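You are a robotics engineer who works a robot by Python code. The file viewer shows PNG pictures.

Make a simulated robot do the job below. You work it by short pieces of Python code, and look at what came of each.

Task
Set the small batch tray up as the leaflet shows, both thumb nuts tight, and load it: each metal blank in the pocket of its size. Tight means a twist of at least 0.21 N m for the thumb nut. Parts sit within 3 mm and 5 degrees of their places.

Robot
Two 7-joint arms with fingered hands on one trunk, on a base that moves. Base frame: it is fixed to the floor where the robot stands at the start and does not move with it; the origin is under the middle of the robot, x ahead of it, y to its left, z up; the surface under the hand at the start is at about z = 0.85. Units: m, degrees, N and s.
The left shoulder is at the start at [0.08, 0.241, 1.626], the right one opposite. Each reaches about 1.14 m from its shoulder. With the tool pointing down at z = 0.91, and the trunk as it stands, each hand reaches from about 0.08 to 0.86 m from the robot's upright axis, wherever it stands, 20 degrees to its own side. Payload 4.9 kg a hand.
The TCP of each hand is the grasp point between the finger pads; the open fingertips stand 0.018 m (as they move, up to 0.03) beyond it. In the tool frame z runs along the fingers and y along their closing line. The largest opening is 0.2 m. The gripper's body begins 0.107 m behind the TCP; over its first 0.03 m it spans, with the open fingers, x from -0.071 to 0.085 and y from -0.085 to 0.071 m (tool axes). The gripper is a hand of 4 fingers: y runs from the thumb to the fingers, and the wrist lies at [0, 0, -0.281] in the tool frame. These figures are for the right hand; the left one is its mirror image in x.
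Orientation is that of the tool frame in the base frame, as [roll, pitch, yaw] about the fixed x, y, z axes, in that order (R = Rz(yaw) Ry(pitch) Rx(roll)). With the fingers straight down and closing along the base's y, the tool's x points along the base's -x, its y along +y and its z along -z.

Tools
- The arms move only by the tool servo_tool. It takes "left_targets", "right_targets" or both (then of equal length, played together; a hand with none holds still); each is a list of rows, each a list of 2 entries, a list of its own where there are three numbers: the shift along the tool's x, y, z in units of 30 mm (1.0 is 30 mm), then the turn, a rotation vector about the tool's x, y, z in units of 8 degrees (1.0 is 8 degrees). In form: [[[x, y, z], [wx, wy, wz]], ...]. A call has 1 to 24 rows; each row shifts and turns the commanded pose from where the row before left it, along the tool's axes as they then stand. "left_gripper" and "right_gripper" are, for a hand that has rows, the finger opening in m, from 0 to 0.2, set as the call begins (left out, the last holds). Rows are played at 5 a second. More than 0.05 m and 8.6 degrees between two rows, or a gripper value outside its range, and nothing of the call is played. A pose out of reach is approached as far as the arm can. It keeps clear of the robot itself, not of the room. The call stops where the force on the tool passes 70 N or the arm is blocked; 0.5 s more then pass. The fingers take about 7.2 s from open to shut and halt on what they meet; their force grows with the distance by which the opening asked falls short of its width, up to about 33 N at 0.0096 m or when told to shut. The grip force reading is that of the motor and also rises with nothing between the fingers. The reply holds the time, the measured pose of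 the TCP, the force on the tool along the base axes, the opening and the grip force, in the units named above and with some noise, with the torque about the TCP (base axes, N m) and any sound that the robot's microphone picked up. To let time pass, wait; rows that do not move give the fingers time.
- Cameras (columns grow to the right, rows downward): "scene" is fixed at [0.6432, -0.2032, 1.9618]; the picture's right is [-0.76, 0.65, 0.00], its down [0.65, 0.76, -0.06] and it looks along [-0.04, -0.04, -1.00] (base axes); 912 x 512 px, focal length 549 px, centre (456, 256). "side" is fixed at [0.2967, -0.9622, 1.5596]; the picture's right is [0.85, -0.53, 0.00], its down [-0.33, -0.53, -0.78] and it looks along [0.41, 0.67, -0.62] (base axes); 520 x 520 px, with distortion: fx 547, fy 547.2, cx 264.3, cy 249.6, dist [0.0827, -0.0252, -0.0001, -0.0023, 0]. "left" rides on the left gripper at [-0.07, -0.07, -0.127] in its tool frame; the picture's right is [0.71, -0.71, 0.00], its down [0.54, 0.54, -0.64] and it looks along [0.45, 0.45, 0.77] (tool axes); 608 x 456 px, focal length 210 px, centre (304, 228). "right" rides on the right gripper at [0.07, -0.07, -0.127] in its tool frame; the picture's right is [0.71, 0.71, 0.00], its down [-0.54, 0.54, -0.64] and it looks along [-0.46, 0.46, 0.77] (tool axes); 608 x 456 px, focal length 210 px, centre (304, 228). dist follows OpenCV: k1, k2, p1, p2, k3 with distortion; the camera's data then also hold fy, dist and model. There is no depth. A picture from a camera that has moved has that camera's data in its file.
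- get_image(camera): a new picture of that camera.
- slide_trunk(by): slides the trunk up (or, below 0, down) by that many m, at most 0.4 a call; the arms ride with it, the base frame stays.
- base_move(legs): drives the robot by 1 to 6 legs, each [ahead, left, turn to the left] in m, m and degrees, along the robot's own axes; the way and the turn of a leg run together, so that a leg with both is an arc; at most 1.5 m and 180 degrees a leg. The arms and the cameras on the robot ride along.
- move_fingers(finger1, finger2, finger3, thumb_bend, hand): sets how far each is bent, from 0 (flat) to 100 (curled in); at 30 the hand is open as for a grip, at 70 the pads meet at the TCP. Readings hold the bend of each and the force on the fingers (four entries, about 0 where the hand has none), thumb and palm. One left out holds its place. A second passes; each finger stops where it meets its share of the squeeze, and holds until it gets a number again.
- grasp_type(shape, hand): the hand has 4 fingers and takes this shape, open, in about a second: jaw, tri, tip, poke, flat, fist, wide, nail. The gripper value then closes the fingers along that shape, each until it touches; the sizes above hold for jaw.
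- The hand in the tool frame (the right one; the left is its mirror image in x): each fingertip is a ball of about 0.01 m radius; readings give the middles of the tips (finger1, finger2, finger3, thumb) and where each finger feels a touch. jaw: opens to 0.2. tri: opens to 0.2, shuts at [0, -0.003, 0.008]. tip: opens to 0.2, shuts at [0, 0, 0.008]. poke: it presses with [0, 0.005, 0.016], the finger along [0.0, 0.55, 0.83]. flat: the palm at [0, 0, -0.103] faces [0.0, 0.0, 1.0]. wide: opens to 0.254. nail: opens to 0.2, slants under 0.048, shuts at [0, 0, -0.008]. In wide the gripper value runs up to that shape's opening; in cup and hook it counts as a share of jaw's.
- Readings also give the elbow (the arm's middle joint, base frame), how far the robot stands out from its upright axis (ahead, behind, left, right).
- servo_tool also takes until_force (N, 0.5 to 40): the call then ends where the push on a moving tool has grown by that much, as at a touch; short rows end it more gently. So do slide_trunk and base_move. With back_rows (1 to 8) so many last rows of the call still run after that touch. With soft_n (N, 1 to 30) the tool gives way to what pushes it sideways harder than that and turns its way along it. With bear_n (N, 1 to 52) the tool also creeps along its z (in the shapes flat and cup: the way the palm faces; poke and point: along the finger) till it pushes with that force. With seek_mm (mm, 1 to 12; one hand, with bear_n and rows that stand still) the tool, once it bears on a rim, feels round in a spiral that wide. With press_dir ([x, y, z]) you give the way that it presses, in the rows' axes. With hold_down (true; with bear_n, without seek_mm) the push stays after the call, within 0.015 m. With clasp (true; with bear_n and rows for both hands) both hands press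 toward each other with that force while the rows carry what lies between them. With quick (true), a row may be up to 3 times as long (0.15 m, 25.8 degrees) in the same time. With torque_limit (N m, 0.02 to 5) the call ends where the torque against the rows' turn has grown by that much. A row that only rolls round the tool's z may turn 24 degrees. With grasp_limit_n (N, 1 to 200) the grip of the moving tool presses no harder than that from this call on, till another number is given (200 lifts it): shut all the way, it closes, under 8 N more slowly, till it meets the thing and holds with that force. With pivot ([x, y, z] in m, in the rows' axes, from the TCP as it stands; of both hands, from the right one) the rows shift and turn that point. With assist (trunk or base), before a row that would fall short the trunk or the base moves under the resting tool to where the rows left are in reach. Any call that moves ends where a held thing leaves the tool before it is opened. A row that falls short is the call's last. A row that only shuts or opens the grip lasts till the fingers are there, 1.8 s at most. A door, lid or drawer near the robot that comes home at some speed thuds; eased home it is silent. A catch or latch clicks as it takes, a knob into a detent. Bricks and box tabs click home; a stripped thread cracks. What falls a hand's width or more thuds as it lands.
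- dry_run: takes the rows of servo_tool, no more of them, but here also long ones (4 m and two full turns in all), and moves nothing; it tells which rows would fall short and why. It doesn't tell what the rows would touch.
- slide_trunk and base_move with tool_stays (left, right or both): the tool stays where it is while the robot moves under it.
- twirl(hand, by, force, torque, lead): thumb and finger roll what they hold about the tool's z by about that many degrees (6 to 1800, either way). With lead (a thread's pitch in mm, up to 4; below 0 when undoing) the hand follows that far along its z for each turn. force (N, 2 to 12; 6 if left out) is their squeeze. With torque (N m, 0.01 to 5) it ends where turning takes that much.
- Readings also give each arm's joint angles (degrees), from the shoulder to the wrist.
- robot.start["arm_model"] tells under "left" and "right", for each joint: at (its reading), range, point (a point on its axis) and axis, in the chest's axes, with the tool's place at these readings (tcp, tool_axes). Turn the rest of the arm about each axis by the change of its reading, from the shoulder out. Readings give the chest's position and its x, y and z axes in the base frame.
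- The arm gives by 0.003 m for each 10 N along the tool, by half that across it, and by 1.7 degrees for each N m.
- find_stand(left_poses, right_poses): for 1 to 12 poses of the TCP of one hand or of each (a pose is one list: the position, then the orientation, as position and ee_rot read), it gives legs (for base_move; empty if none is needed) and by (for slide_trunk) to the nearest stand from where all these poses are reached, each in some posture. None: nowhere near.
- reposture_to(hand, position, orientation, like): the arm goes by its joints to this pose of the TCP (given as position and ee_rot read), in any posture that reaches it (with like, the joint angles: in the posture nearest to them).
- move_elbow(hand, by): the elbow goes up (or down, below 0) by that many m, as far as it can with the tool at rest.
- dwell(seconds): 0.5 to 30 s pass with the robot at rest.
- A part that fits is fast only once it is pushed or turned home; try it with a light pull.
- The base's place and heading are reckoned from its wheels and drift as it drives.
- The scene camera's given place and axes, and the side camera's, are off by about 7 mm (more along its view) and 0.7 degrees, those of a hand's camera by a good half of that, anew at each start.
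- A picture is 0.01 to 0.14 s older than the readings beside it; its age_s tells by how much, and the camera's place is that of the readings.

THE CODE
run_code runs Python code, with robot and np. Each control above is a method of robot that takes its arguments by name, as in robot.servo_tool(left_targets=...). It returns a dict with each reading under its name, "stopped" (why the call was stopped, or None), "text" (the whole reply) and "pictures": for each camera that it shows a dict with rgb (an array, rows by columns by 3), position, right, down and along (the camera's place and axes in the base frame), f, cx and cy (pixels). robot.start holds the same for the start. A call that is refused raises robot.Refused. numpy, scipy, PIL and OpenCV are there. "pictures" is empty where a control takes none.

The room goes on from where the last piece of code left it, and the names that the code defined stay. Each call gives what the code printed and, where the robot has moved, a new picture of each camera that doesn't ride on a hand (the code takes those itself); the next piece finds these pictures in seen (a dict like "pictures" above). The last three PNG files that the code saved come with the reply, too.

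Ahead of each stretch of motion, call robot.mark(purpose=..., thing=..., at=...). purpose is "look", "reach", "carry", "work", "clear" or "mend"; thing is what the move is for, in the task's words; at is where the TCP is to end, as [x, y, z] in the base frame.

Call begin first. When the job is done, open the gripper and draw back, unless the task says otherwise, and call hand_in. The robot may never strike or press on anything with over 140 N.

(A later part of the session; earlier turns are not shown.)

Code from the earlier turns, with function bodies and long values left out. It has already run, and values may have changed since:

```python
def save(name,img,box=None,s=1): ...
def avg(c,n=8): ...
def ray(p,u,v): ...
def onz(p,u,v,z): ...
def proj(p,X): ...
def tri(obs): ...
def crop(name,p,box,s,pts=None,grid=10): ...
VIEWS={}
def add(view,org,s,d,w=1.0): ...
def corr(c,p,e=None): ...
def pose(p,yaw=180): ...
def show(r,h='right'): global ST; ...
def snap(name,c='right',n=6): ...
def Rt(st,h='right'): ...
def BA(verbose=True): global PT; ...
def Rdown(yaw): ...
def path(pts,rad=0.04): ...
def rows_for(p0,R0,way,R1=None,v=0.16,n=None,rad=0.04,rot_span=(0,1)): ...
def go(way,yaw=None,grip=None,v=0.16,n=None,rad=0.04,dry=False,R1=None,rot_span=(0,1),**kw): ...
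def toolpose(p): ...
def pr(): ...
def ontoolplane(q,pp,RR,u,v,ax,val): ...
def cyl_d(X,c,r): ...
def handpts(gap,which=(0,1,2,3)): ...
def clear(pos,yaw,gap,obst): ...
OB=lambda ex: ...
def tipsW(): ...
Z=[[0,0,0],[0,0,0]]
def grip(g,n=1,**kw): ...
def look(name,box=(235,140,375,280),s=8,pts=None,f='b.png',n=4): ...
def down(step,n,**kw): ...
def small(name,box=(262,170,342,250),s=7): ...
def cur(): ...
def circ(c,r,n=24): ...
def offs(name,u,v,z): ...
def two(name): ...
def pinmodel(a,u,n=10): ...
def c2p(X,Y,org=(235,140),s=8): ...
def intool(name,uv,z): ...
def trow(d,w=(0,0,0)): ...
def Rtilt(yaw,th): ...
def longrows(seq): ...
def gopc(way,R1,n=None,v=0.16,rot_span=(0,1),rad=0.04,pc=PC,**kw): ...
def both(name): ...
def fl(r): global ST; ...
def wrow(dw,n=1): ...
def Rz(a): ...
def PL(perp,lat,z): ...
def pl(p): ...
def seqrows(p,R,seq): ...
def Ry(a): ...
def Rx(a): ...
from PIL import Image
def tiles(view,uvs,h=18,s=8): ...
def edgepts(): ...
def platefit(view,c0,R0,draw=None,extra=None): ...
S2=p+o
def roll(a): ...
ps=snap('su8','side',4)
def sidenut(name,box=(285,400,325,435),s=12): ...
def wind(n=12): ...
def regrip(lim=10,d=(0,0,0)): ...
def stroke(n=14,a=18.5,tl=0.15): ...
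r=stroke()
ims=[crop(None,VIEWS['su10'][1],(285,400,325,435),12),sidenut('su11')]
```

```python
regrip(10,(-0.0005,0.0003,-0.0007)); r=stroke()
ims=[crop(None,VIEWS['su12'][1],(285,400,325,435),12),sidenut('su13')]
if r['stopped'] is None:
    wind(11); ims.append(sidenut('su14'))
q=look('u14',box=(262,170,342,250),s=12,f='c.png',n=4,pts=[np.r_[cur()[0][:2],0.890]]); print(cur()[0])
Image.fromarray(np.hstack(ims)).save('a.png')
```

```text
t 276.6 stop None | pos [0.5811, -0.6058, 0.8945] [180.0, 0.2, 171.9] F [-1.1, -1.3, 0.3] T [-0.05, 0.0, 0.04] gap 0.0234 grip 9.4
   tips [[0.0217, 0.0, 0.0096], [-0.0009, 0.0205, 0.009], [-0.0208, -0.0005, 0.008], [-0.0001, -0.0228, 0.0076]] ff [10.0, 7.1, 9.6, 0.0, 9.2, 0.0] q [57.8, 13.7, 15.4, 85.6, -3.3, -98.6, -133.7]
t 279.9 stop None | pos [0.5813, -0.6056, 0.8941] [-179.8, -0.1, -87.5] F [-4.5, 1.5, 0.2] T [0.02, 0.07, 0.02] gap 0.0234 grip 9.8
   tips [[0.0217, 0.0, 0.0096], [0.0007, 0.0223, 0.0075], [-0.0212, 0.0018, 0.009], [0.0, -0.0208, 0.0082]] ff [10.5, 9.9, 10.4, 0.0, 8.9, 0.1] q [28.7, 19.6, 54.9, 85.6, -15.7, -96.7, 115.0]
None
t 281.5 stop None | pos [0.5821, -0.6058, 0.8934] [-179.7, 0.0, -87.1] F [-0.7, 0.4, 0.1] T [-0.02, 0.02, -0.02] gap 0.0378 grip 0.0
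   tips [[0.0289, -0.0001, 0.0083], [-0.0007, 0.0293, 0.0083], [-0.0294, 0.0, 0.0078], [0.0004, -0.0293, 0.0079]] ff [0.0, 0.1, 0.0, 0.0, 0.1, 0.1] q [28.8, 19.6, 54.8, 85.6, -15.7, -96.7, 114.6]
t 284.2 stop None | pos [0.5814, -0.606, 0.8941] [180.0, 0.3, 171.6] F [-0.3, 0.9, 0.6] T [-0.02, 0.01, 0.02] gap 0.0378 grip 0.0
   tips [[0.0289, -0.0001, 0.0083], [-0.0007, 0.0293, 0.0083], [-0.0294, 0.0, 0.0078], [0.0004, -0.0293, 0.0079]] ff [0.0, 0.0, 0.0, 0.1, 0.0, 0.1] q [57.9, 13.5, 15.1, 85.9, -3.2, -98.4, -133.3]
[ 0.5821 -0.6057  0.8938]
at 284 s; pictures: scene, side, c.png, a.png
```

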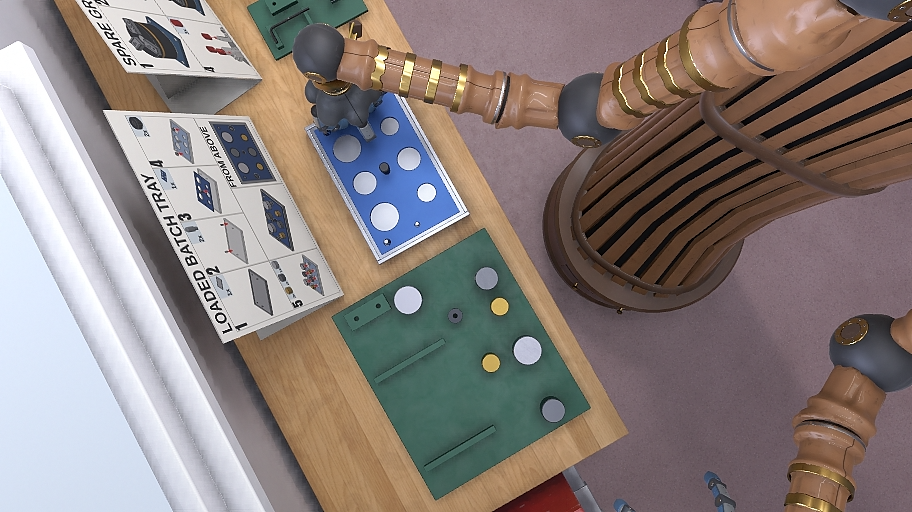

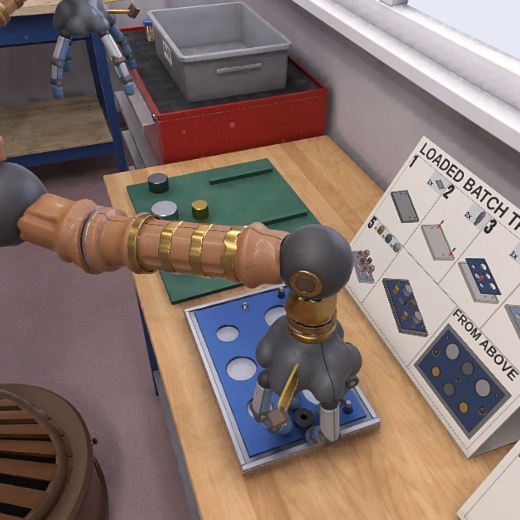

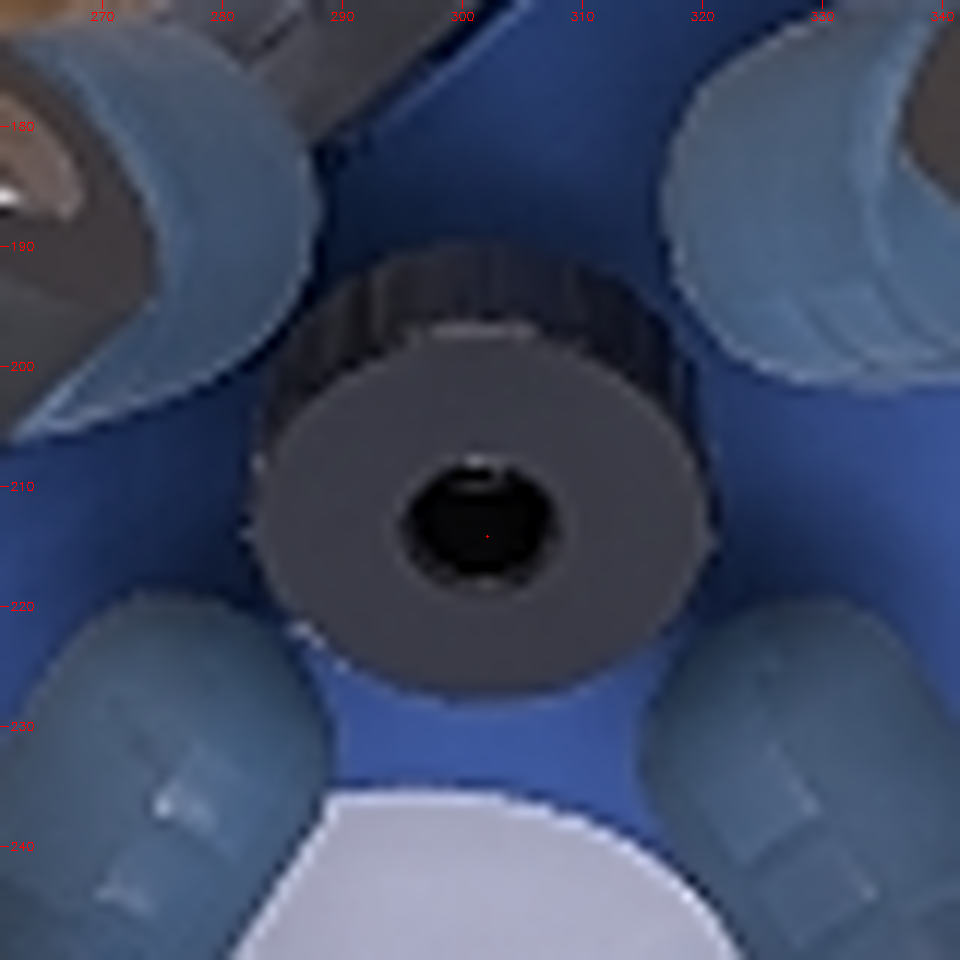

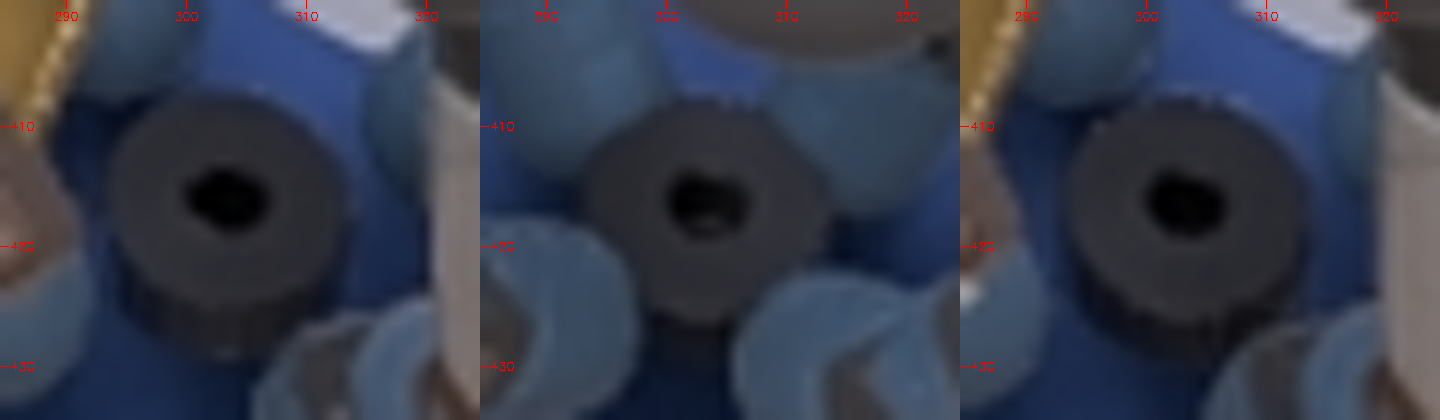

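```python
regrip(10,(-0.0005,0.0,-0.0003)); r=stroke()
ims=[crop(None,VIEWS['su14'][1],(285,400,325,435),12),sidenut('su15')]
if r['stopped'] is None:
    wind(11); ims.append(sidenut('su16'))
q=look('u16',box=(262,170,342,250),s=12,f='c.png',n=4,pts=[np.r_[cur()[0][:2],0.889]]); print(cur()[0])
Image.fromarray(np.hstack(ims)).save('a.png')
```

```text
t 285.8 stop None | pos [0.582, -0.6065, 0.8944] [-179.7, 0.4, 171.4] F [-1.2, -0.9, -0.3] T [-0.05, 0.0, 0.03] gap 0.0252 grip 9.8
   tips [[0.0222, 0.0, 0.0089], [0.0001, 0.0223, 0.0075], [-0.022, -0.0006, 0.0079], [0.0003, -0.0216, 0.0078]] ff [10.0, 8.6, 8.7, 0.0, 10.1, 0.0] q [57.9, 13.4, 15.1, 85.9, -3.2, -98.2, -133.1]
t 289.1 stop None | pos [0.5805, -0.6052, 0.8928] [-179.9, -0.1, -87.8] F [-1.1, -2.8, 0.0] T [-0.01, 0.0, 0.0] gap 0.0259 grip 9.7
   tips [[0.0224, 0.0, 0.0082], [0.0013, 0.0219, 0.008], [-0.022, -0.0006, 0.0079], [0.0003, -0.0216, 0.0078]] ff [10.2, 8.8, 8.1, 0.0, 9.2, 0.0] q [28.9, 19.2, 54.4, 85.8, -15.3, -96.5, 115.7]
None
t 290.2 stop None | pos [0.5827, -0.6043, 0.8949] [-179.8, -0.1, -87.5] F [0.2, 0.1, 0.7] T [0.0, -0.02, 0.01] gap 0.0389 grip 0.1
   tips [[0.0292, 0.0006, 0.0083], [0.0014, 0.029, 0.0085], [-0.0275, -0.0003, 0.0074], [-0.0006, -0.0288, 0.008]] ff [0.1, 0.0, 0.0, 0.0, 0.1, 0.1] q [29.0, 19.3, 54.3, 85.7, -15.4, -96.7, 115.3]
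t 293.2 stop None | pos [0.5813, -0.6044, 0.8934] [-179.8, 0.2, 171.3] F [-0.1, -0.4, 0.3] T [-0.03, 0.02, -0.02] gap 0.0389 grip 0.0
   tips [[0.0292, 0.0006, 0.0083], [0.0014, 0.029, 0.0085], [-0.0287, -0.0008, 0.0084], [-0.0006, -0.0288, 0.008]] ff [0.0, 0.1, 0.1, 0.0, 0.0, 0.1] q [58.0, 13.4, 14.8, 85.9, -3.3, -98.4, -132.7]
[ 0.582  -0.6048  0.8936]
at 293 s; pictures: scene, side, c.png, a.png
```

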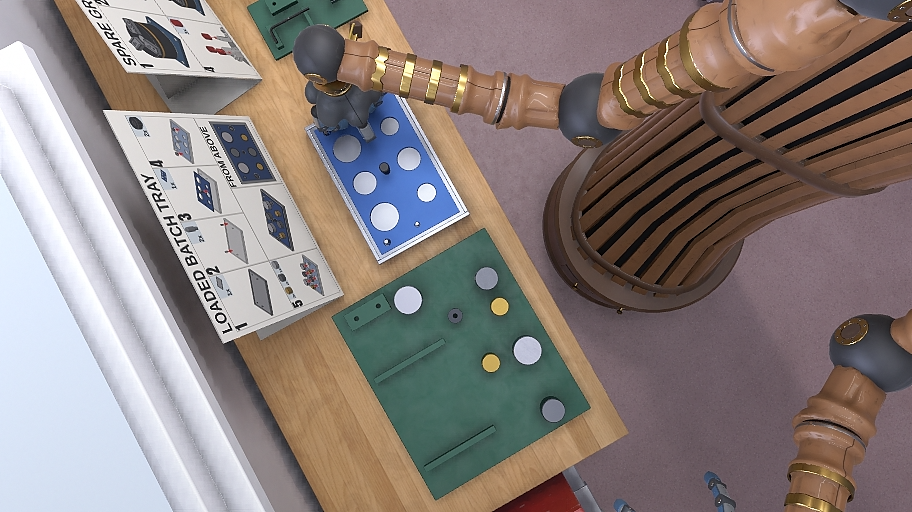

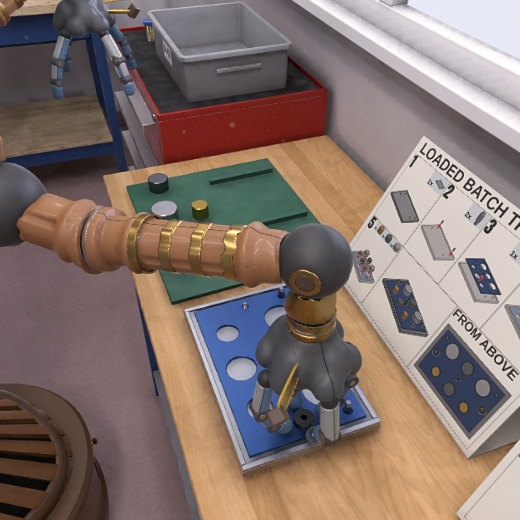

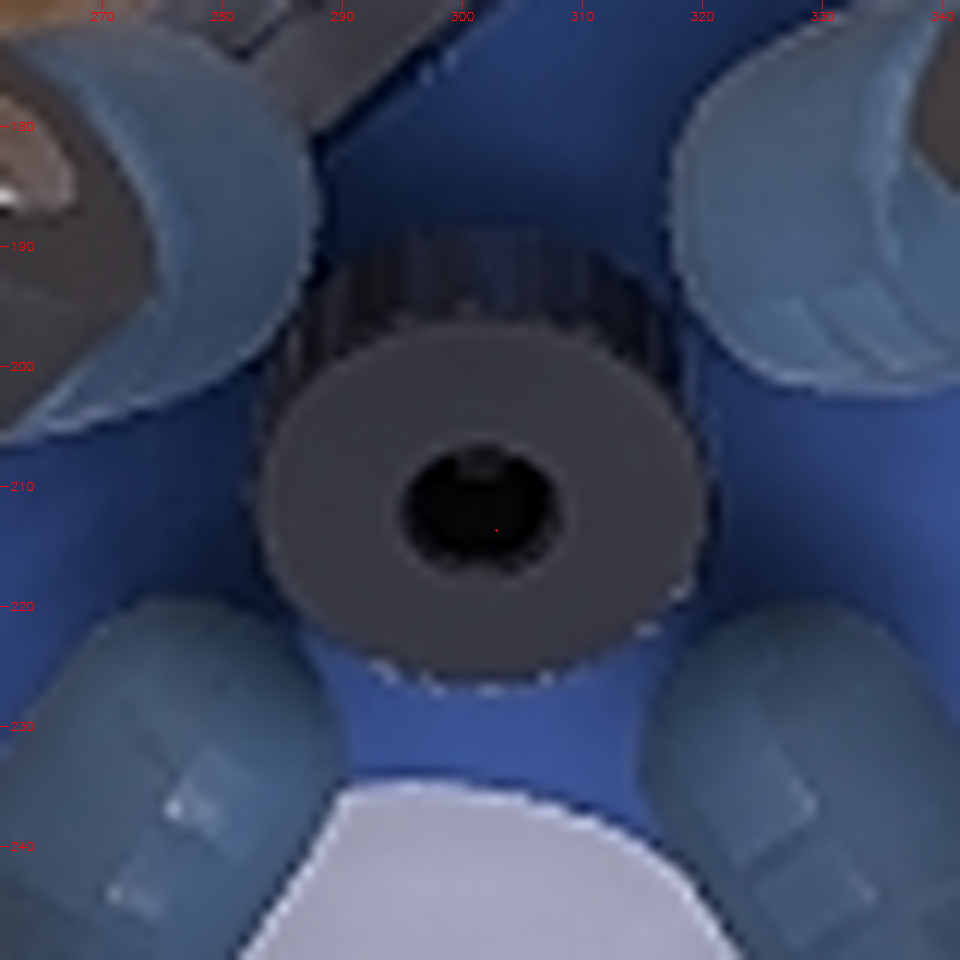

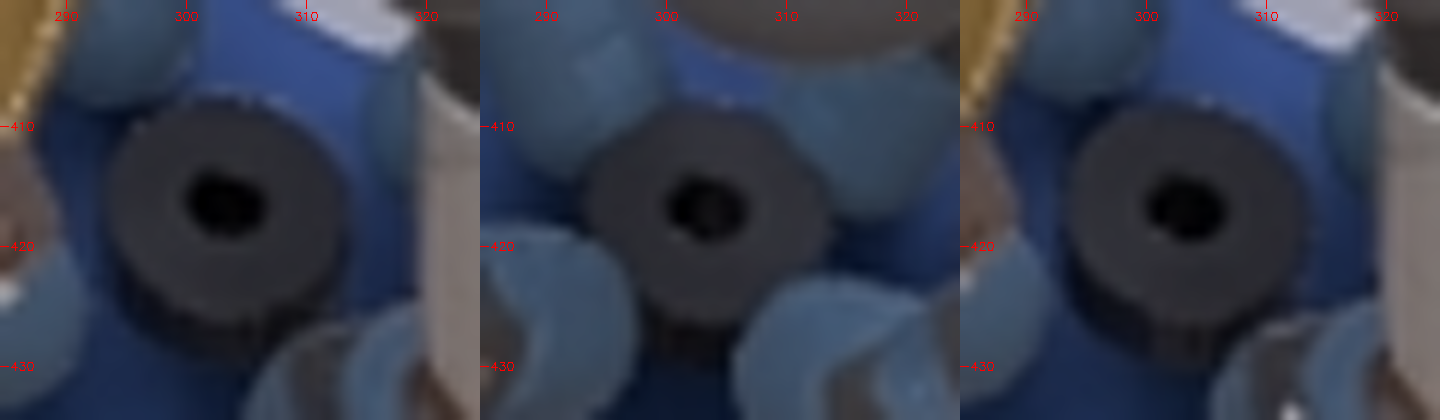

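```python
regrip(10,(0.0,-0.0006,-0.0007)); r=stroke()
ims=[crop(None,VIEWS['su16'][1],(285,400,325,435),12),sidenut('su17'),crop(None,VIEWS['sideU'][1],(285,400,325,435),12)]
q=look('u17',box=(262,170,342,250),s=12,f='c.png',n=4,pts=[np.r_[cur()[0][:2],0.888]]); print(cur()[0], r.get('right_touch'))
Image.fromarray(np.hstack(ims)).save('a.png')
```

```text
t 294.9 stop None | pos [0.5813, -0.6059, 0.8936] [-179.9, 0.3, 170.9] F [1.4, 0.2, 0.5] T [-0.01, -0.01, 0.02] gap 0.0246 grip 7.0
   tips [[0.0229, 0.0006, 0.0079], [0.0004, 0.021, 0.0088], [-0.0208, -0.0003, 0.0079], [-0.0001, -0.0234, 0.0083]] ff [5.6, 7.2, 6.8, 0.0, 6.8, 0.1] q [58.0, 13.4, 15.0, 85.8, -3.2, -98.2, -132.4]
t 297.9 stop stopped in row 12 (right hand): the torque grew by the amount asked; the commanded pose is now the measured one | pos [0.5793, -0.607, 0.8924] [179.9, 0.0, -32.5] F [-1.7, -4.2, 0.9] T [-0.02, -0.01, 0.27] gap 0.0251 grip 10.5
   tips [[0.0222, 0.0006, 0.0066], [-0.0001, 0.0199, 0.0081], [-0.0205, 0.0057, 0.0079], [-0.0001, -0.0234, 0.0083]] ff [6.5, 10.0, 13.8, 0.0, 12.5, 0.0] q [36.4, 17.0, 43.6, 85.2, -11.7, -97.3, 63.5]
None
[ 0.58   -0.6079  0.8924] [[0.0132, 0.0014, 0.0063], [-0.0001, 0.013, 0.0079], [-0.0141, 0.0025, 0.0084], [-0.0008, -0.0161, 0.0082]]
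at 298 s; pictures: scene, side, c.png, a.png
```

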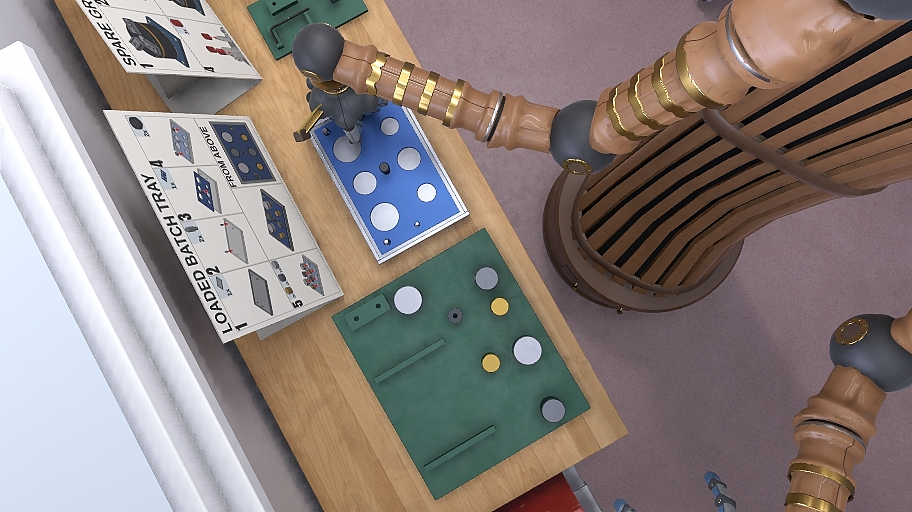

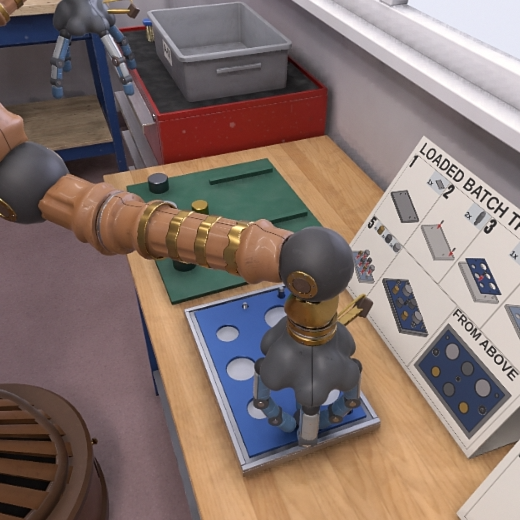

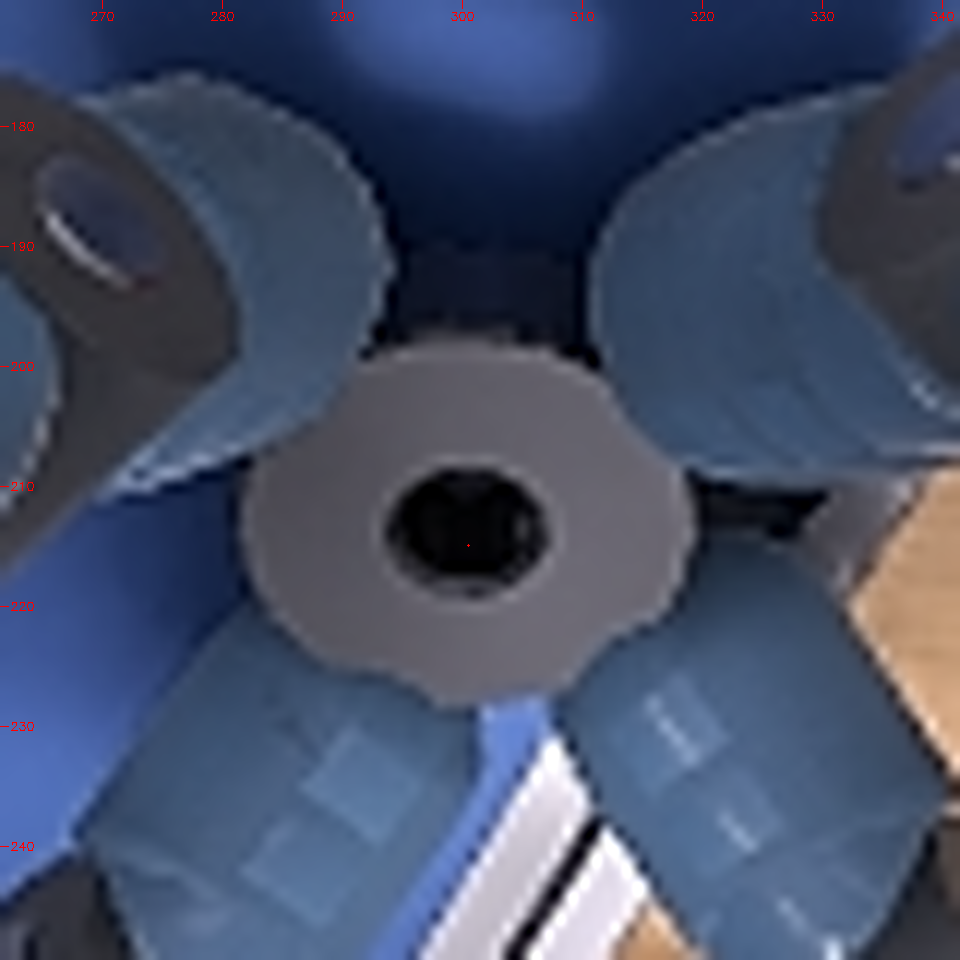

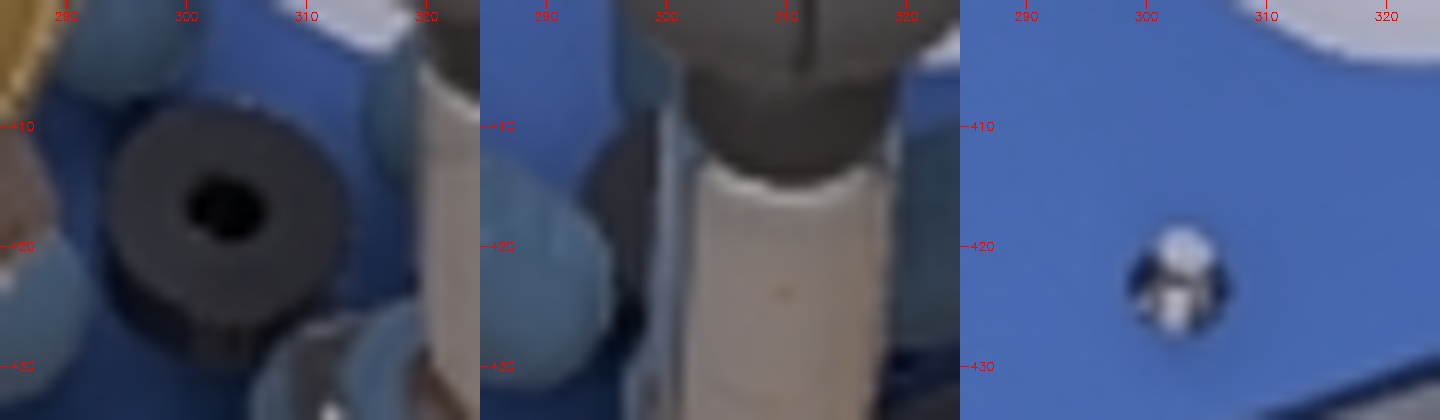

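```python
r=show(robot.servo_tool(right_targets=[roll(2)]*2+[Z]*2,torque_limit=0.08)); print(r.get('heard'), r.get('right_touch'))
print('\n'.join(l for l in r['text'].split('\n') if 'mean' in l or 'torque' in l))
ps=snap('su18','side',4); pc=snap('cu18','scene',4)
def diffim(a,b,box,s):
    A=VIEWS[a][1]['rgb'].astype(int); B=VIEWS[b][1]['rgb'].astype(int)
    return crop(None,{'rgb':np.clip(128+2*(B-A),0,255).astype(np.uint8)},box,s,grid=50)
Image.fromarray(diffim('sideU','su18',(170,260,400,480),4)).save('a.png')
Image.fromarray(np.hstack([crop(None,VIEWS['u17'][1],(270,180,340,250),8),small('u18',(270,180,340,250),8)])).save('b.png')
```

```text
t 299.2 stop None | pos [0.5799, -0.6082, 0.8936] [179.9, 0.2, -36.5] F [-2.1, -3.9, 1.1] T [0.0, -0.01, 0.34] gap 0.0254 grip 9.9
   tips [[0.0222, 0.0006, 0.0066], [-0.0001, 0.0199, 0.0081], [-0.0199, 0.005, 0.0079], [-0.0001, -0.0234, 0.0083]] ff [7.0, 10.8, 12.2, 0.0, 13.7, 0.1] q [35.9, 17.2, 44.3, 85.2, -12.1, -97.4, 67.4]
None [[0.0152, 0.0011, 0.0077], [0.0002, 0.013, 0.0076], [-0.0137, 0.0034, 0.0077], [-0.0001, -0.0157, 0.0082]]
left_mean force: [0.21, -0.06, -0.25]
left_ft_torque: [0.0, -0.01, -0.02]
right_mean force: [-2.16, -4.16, 1.43]
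right_ft_torque: [0.0, -0.01, 0.34]
at 299 s; pictures: scene, side, a.png, b.png
```

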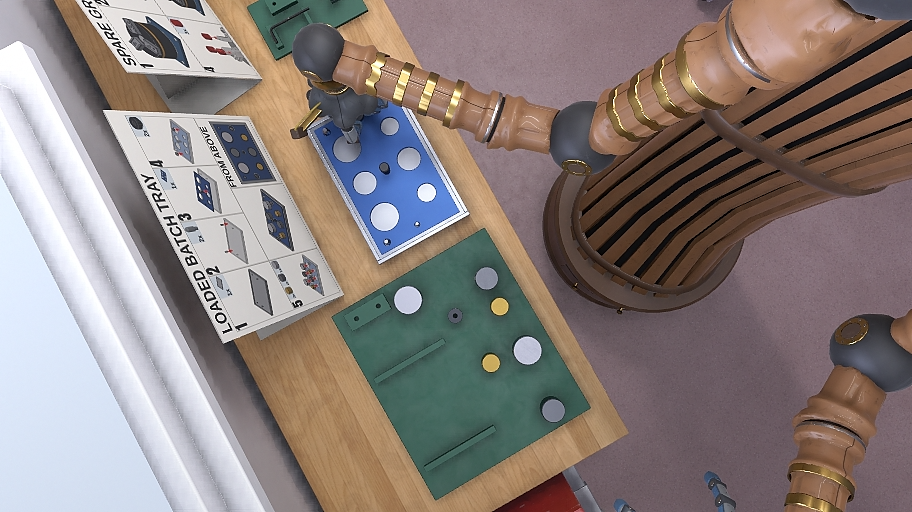

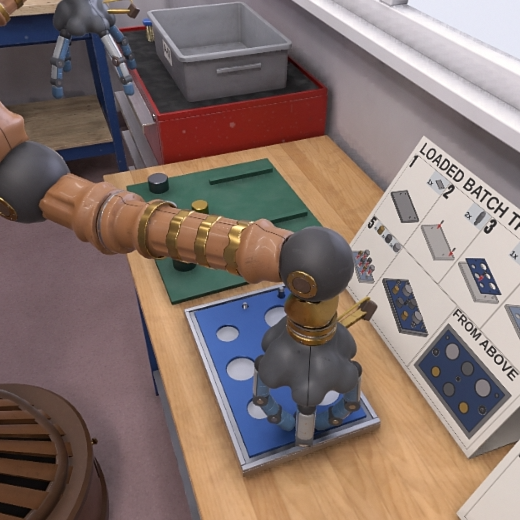

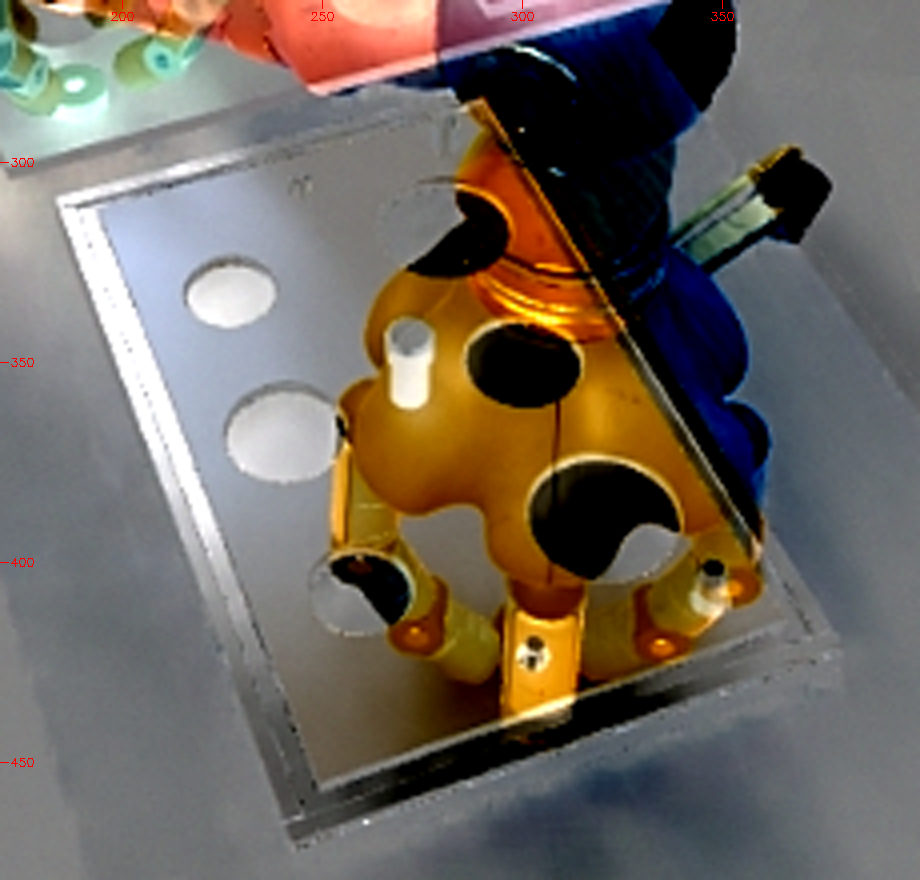

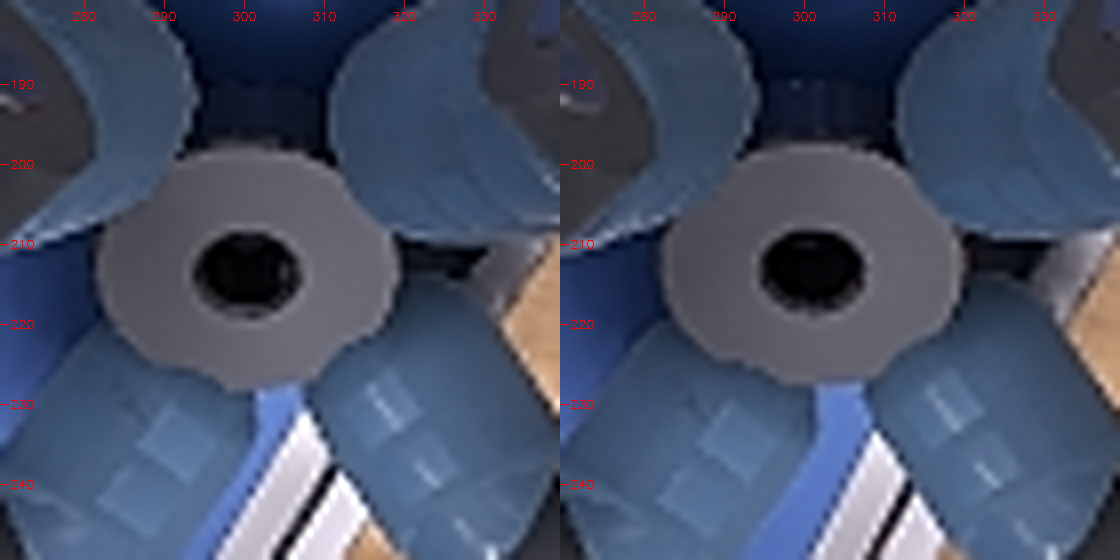

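```python
n2=PT['nut2']
cl={y:clear(np.r_[n2[:2],0.881],y,0.044,OB(['nut1','nut2'])) for y in range(70,125,8)}
for y in cl: print(y,cl[y])
assert cl[102][0][1]>8
robot.mark(purpose='clear',thing='thumb nut',at=[0.581,-0.606,0.94])
r=grip(0.042,n=1,grasp_limit_n=200)
robot.mark(purpose='reach',thing='second thumb nut',at=[float(n2[0]),float(n2[1]),0.881])
p,R=cur(); t=np.array([n2[0]-0.001,n2[1]])
r=go([np.r_[p[:2],0.955],np.r_[t,0.95],np.r_[t,0.912]],yaw=99,n=24,rad=0.025)
q=look('v1',box=(255,150,355,250),s=10,f='c.png',n=4,pts=np.r_[circ(n2,0.014),[n2]])
ps=snap('sideV','side',6); pc=snap('sceneV','scene',6); crop('a.png',ps,(270,385,370,450),12)
```

```text
70 [('brass1', np.float64(7.7)), ('steel1', np.float64(22.3)), ('alu1', np.float64(25.7))]
78 [('brass1', np.float64(11.0)), ('steel1', np.float64(16.4)), ('alu1', np.float64(29.0))]
86 [('steel1', np.float64(11.9)), ('brass1', np.float64(16.2)), ('alu1', np.float64(22.0))]
94 [('steel1', np.float64(9.2)), ('alu1', np.float64(15.6)), ('brass1', np.float64(22.5))]
102 [('steel1', np.float64(8.6)), ('alu1', np.float64(10.3)), ('brass1', np.float64(29.5))]
110 [('alu1', np.float64(6.6)), ('steel1', np.float64(10.2)), ('brass1', np.float64(31.8))]
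118 [('alu1', np.float64(4.8)), ('steel1', np.float64(13.9)), ('brass1', np.float64(24.6))]
t 301.1 stop None | pos [0.5802, -0.6081, 0.8933] [179.9, 0.2, -36.7] F [-0.9, 0.0, 0.8] T [-0.02, -0.01, -0.01] gap 0.0421 grip 0.0
   tips [[0.0301, -0.0004, 0.0082], [0.0, 0.0308, 0.008], [-0.0313, 0.0002, 0.008], [-0.0001, -0.0309, 0.007]] ff [0.0, 0.0, 0.0, 0.0, 0.0, 0.0] q [36.0, 17.2, 44.4, 85.1, -12.1, -97.4, 67.5]
t 306.4 stop None | pos [0.689, -0.1687, 0.9123] [179.8, 0.4, 99.1] F [-0.2, 0.2, -0.3] T [-0.01, -0.01, 0.03] gap 0.0421 grip 0.1
   tips [[0.0301, -0.0004, 0.0082], [0.0, 0.0308, 0.008], [-0.0313, 0.0002, 0.008], [-0.0001, -0.0309, 0.007]] ff [0.0, 0.1, 0.0, 0.0, 0.0, 0.1] q [7.7, 3.1, 12.1, 100.8, -1.0, -103.3, -7.7]
at 306 s; pictures: scene, side, c.png, a.png
```

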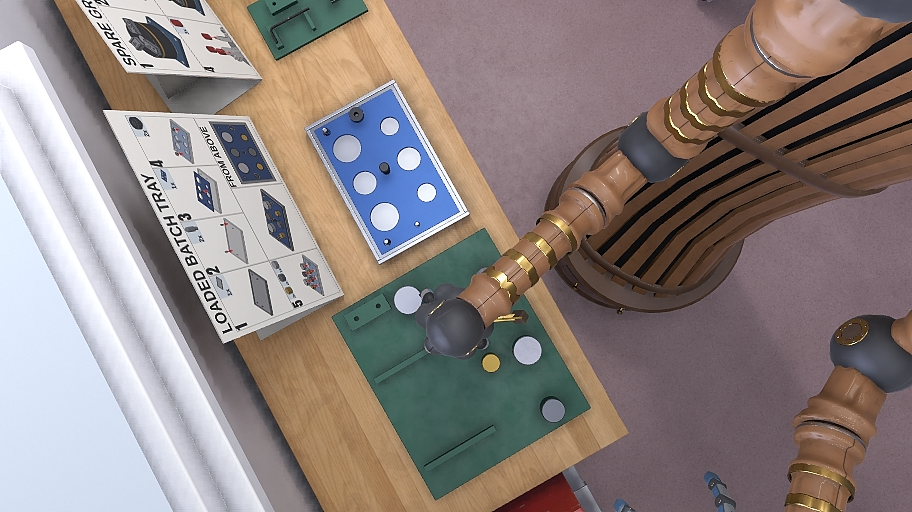

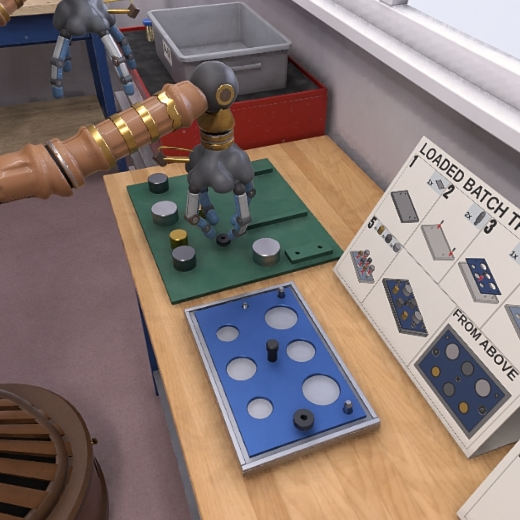

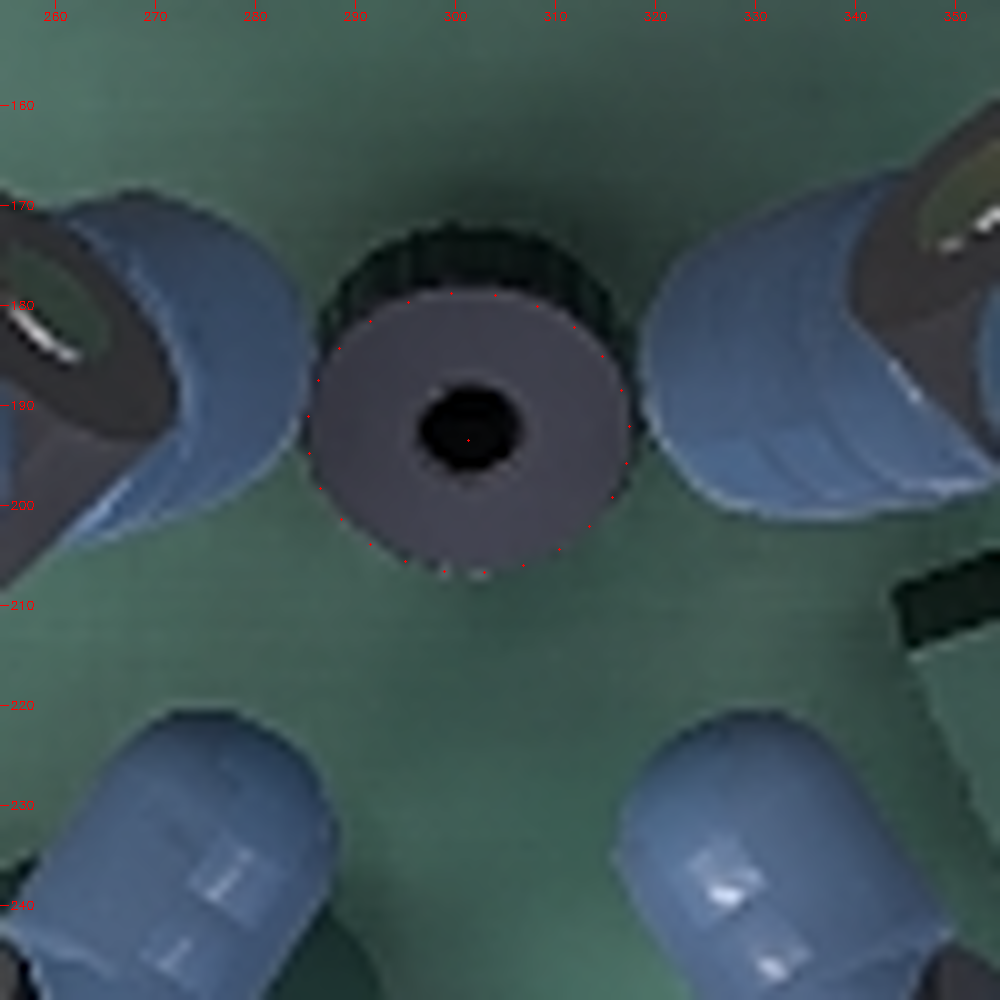

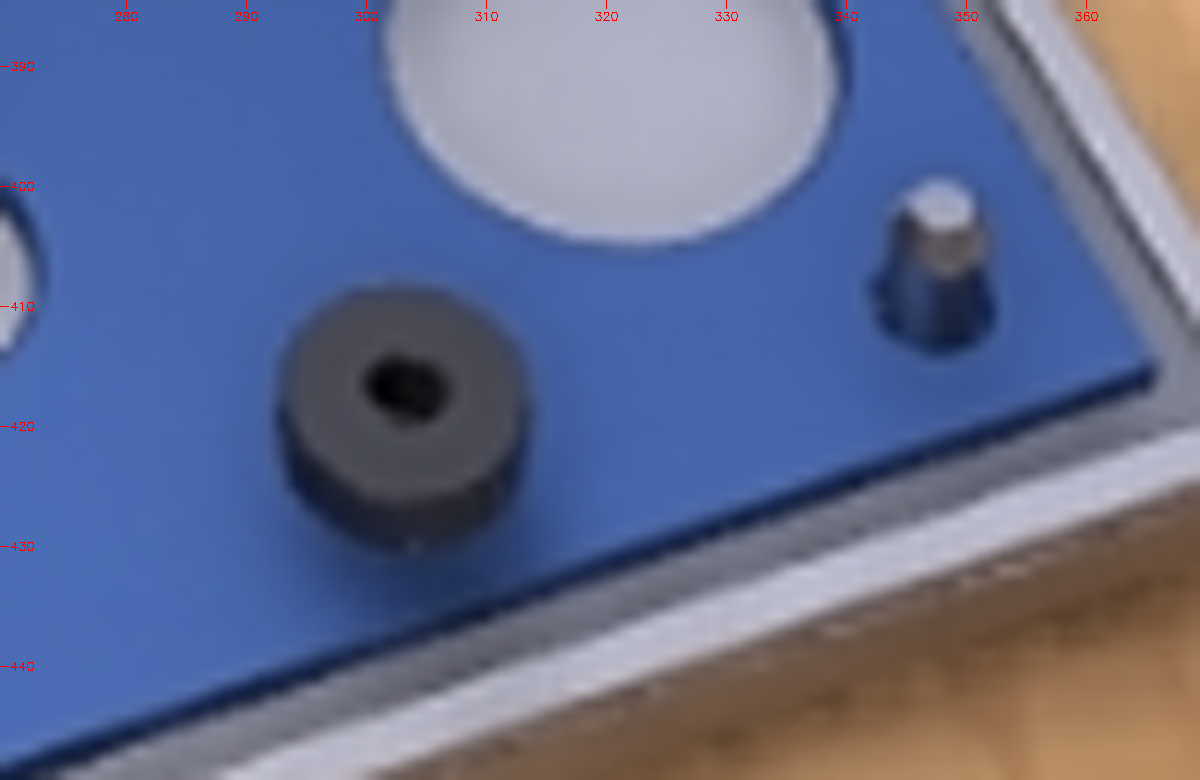

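```python
o=offs('v1',301.5,192.5,0.877); p,R=cur(); print(o,p)
r=go([np.r_[p[:2]+o[:2],0.8810]],yaw=99,n=4)
ims=[small('v2',box=(270,180,340,250),s=7)]
assert abs(r['right_ft_force'][2])<4
r=grip(0.0,n=1,grasp_limit_n=8); print(r.get('right_touch'))
ims.append(small('v3',box=(270,180,340,250),s=7))
zg=cur()[0][2]
if min(np.array(r['right_finger forces'])[[0,1,2,4]])>=2:
    robot.mark(purpose='carry',thing='second thumb nut',at=[0.630,-0.359,0.899])
    r=show(robot.servo_tool(right_targets=wrow([0,0,0.003],1)+wrow([0,0,0.022],2))); print(r.get('right_touch'))
    ims.append(small('v4',box=(270,180,340,250),s=7))
Image.fromarray(np.hstack(ims)).save('b.png'); print(zg)
```

```text
[-0.0011  0.0001 -0.0346] [ 0.6898 -0.1693  0.9119]
t 307.7 stop None | pos [0.686, -0.1692, 0.8807] [-179.9, -0.1, 99.1] F [0.1, -0.6, -0.5] T [0.0, 0.04, 0.01] gap 0.0421 grip 0.1
   tips [[0.0301, -0.0004, 0.0082], [0.0, 0.0308, 0.008], [-0.0313, 0.0002, 0.008], [-0.0001, -0.0309, 0.007]] ff [0.0, 0.0, 0.0, 0.0, 0.1, 0.1] q [7.8, 2.7, 12.2, 97.0, -0.5, -99.7, -7.7]
t 309.0 stop None | pos [0.6862, -0.1692, 0.8805] [-179.9, -0.1, 99.1] F [0.0, 0.1, 0.4] T [-0.03, -0.01, -0.01] gap 0.0247 grip 8.2
   tips [[0.0218, 0.0, 0.0084], [0.0001, 0.022, 0.0093], [-0.0227, -0.0005, 0.0084], [0.0002, -0.0219, 0.008]] ff [6.8, 7.6, 7.0, 0.1, 7.4, 0.0] q [7.8, 2.7, 12.2, 97.0, -0.5, -99.6, -7.7]
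[[0.0156, 0.0007, 0.0074], [-0.0004, 0.0147, 0.0084], [-0.0139, -0.0009, 0.0073], [-0.0005, -0.0142, 0.0076]]
t 310.7 stop None | pos [0.6882, -0.1706, 0.9068] [-179.9, -0.1, 99.1] F [0.5, 0.4, -1.0] T [-0.05, 0.0, 0.0] gap 0.0247 grip 8.2
   tips [[0.0218, 0.0, 0.0084], [0.0, 0.0224, 0.0086], [-0.0227, -0.0005, 0.0084], [0.0002, -0.0219, 0.008]] ff [6.9, 7.7, 7.2, 0.0, 7.3, 0.1] q [7.9, 3.2, 12.2, 100.0, -0.6, -103.1, -7.9]
[[0.0152, -0.0011, 0.0081], [0.0011, 0.0154, 0.008], [-0.0137, 0.0, 0.0083], [0.0002, -0.0138, 0.0083]]
0.8807365817414683
at 311 s; pictures: scene, side, b.png
```

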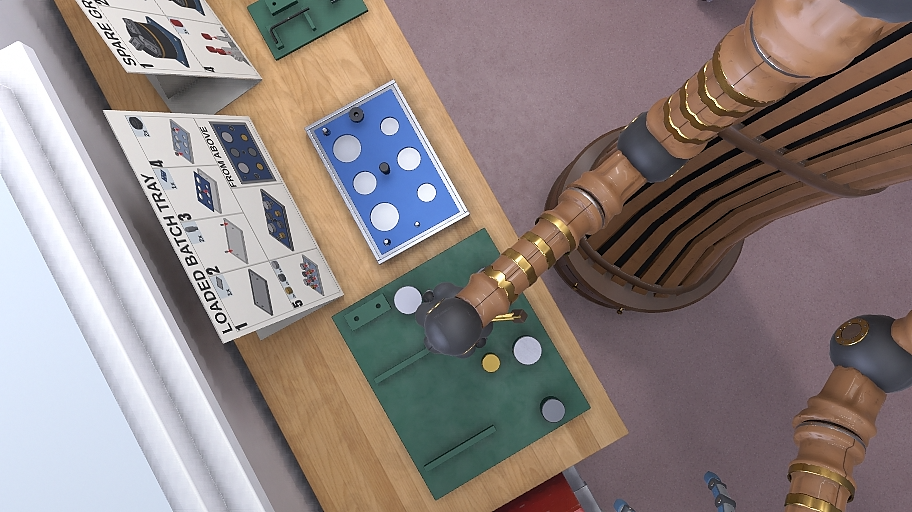

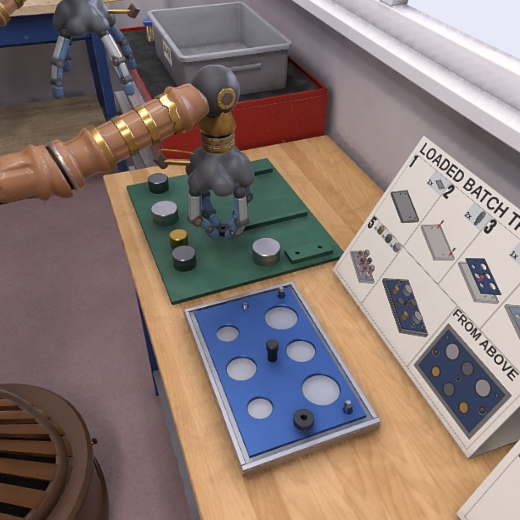

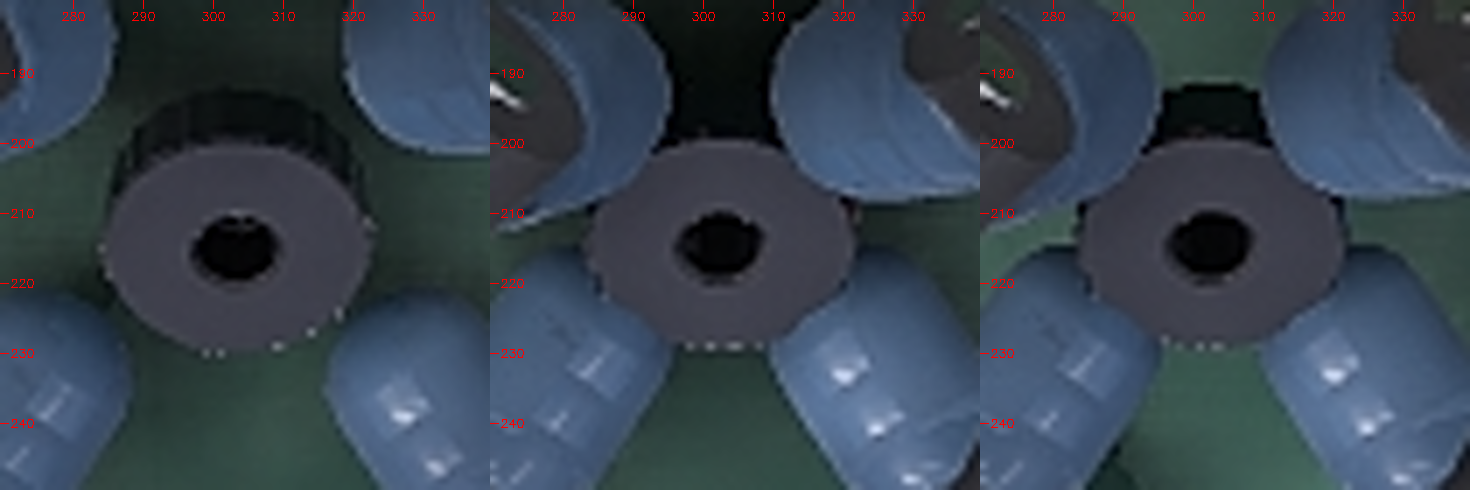

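```python
s1=np.array([0.6293,-0.3597,0.880]); p,R=cur()
r=go([np.array([p[0]-0.006,p[1]-0.02,0.934]),np.r_[s1[:2],0.931]],yaw=225,n=23,rad=0.02); print(r.get('right_touch'))
q=look('v5',box=(262,160,342,240),s=12,f='c.png',n=4,pts=[s1,np.r_[s1[:2],0.872]])
```

```text
t 315.7 stop None | pos [0.628, -0.358, 0.9299] [-179.9, 0.3, -135.4] F [0.0, 0.0, 0.0] T [-0.04, 0.01, 0.01] gap 0.024 grip 7.6
   tips [[0.0218, 0.0, 0.0084], [0.0, 0.0224, 0.0086], [-0.0227, -0.0005, 0.0084], [0.0002, -0.0219, 0.008]] ff [6.5, 8.4, 6.6, 0.0, 8.0, 0.0] q [22.0, 0.1, 22.1, 106.6, 0.3, -106.4, -157.1]
[[0.0133, -0.0014, 0.0085], [-0.0002, 0.0154, 0.0073], [-0.0148, 0.0001, 0.0076], [0.0001, -0.0145, 0.0082]]
at 316 s; pictures: scene, side, c.png
```

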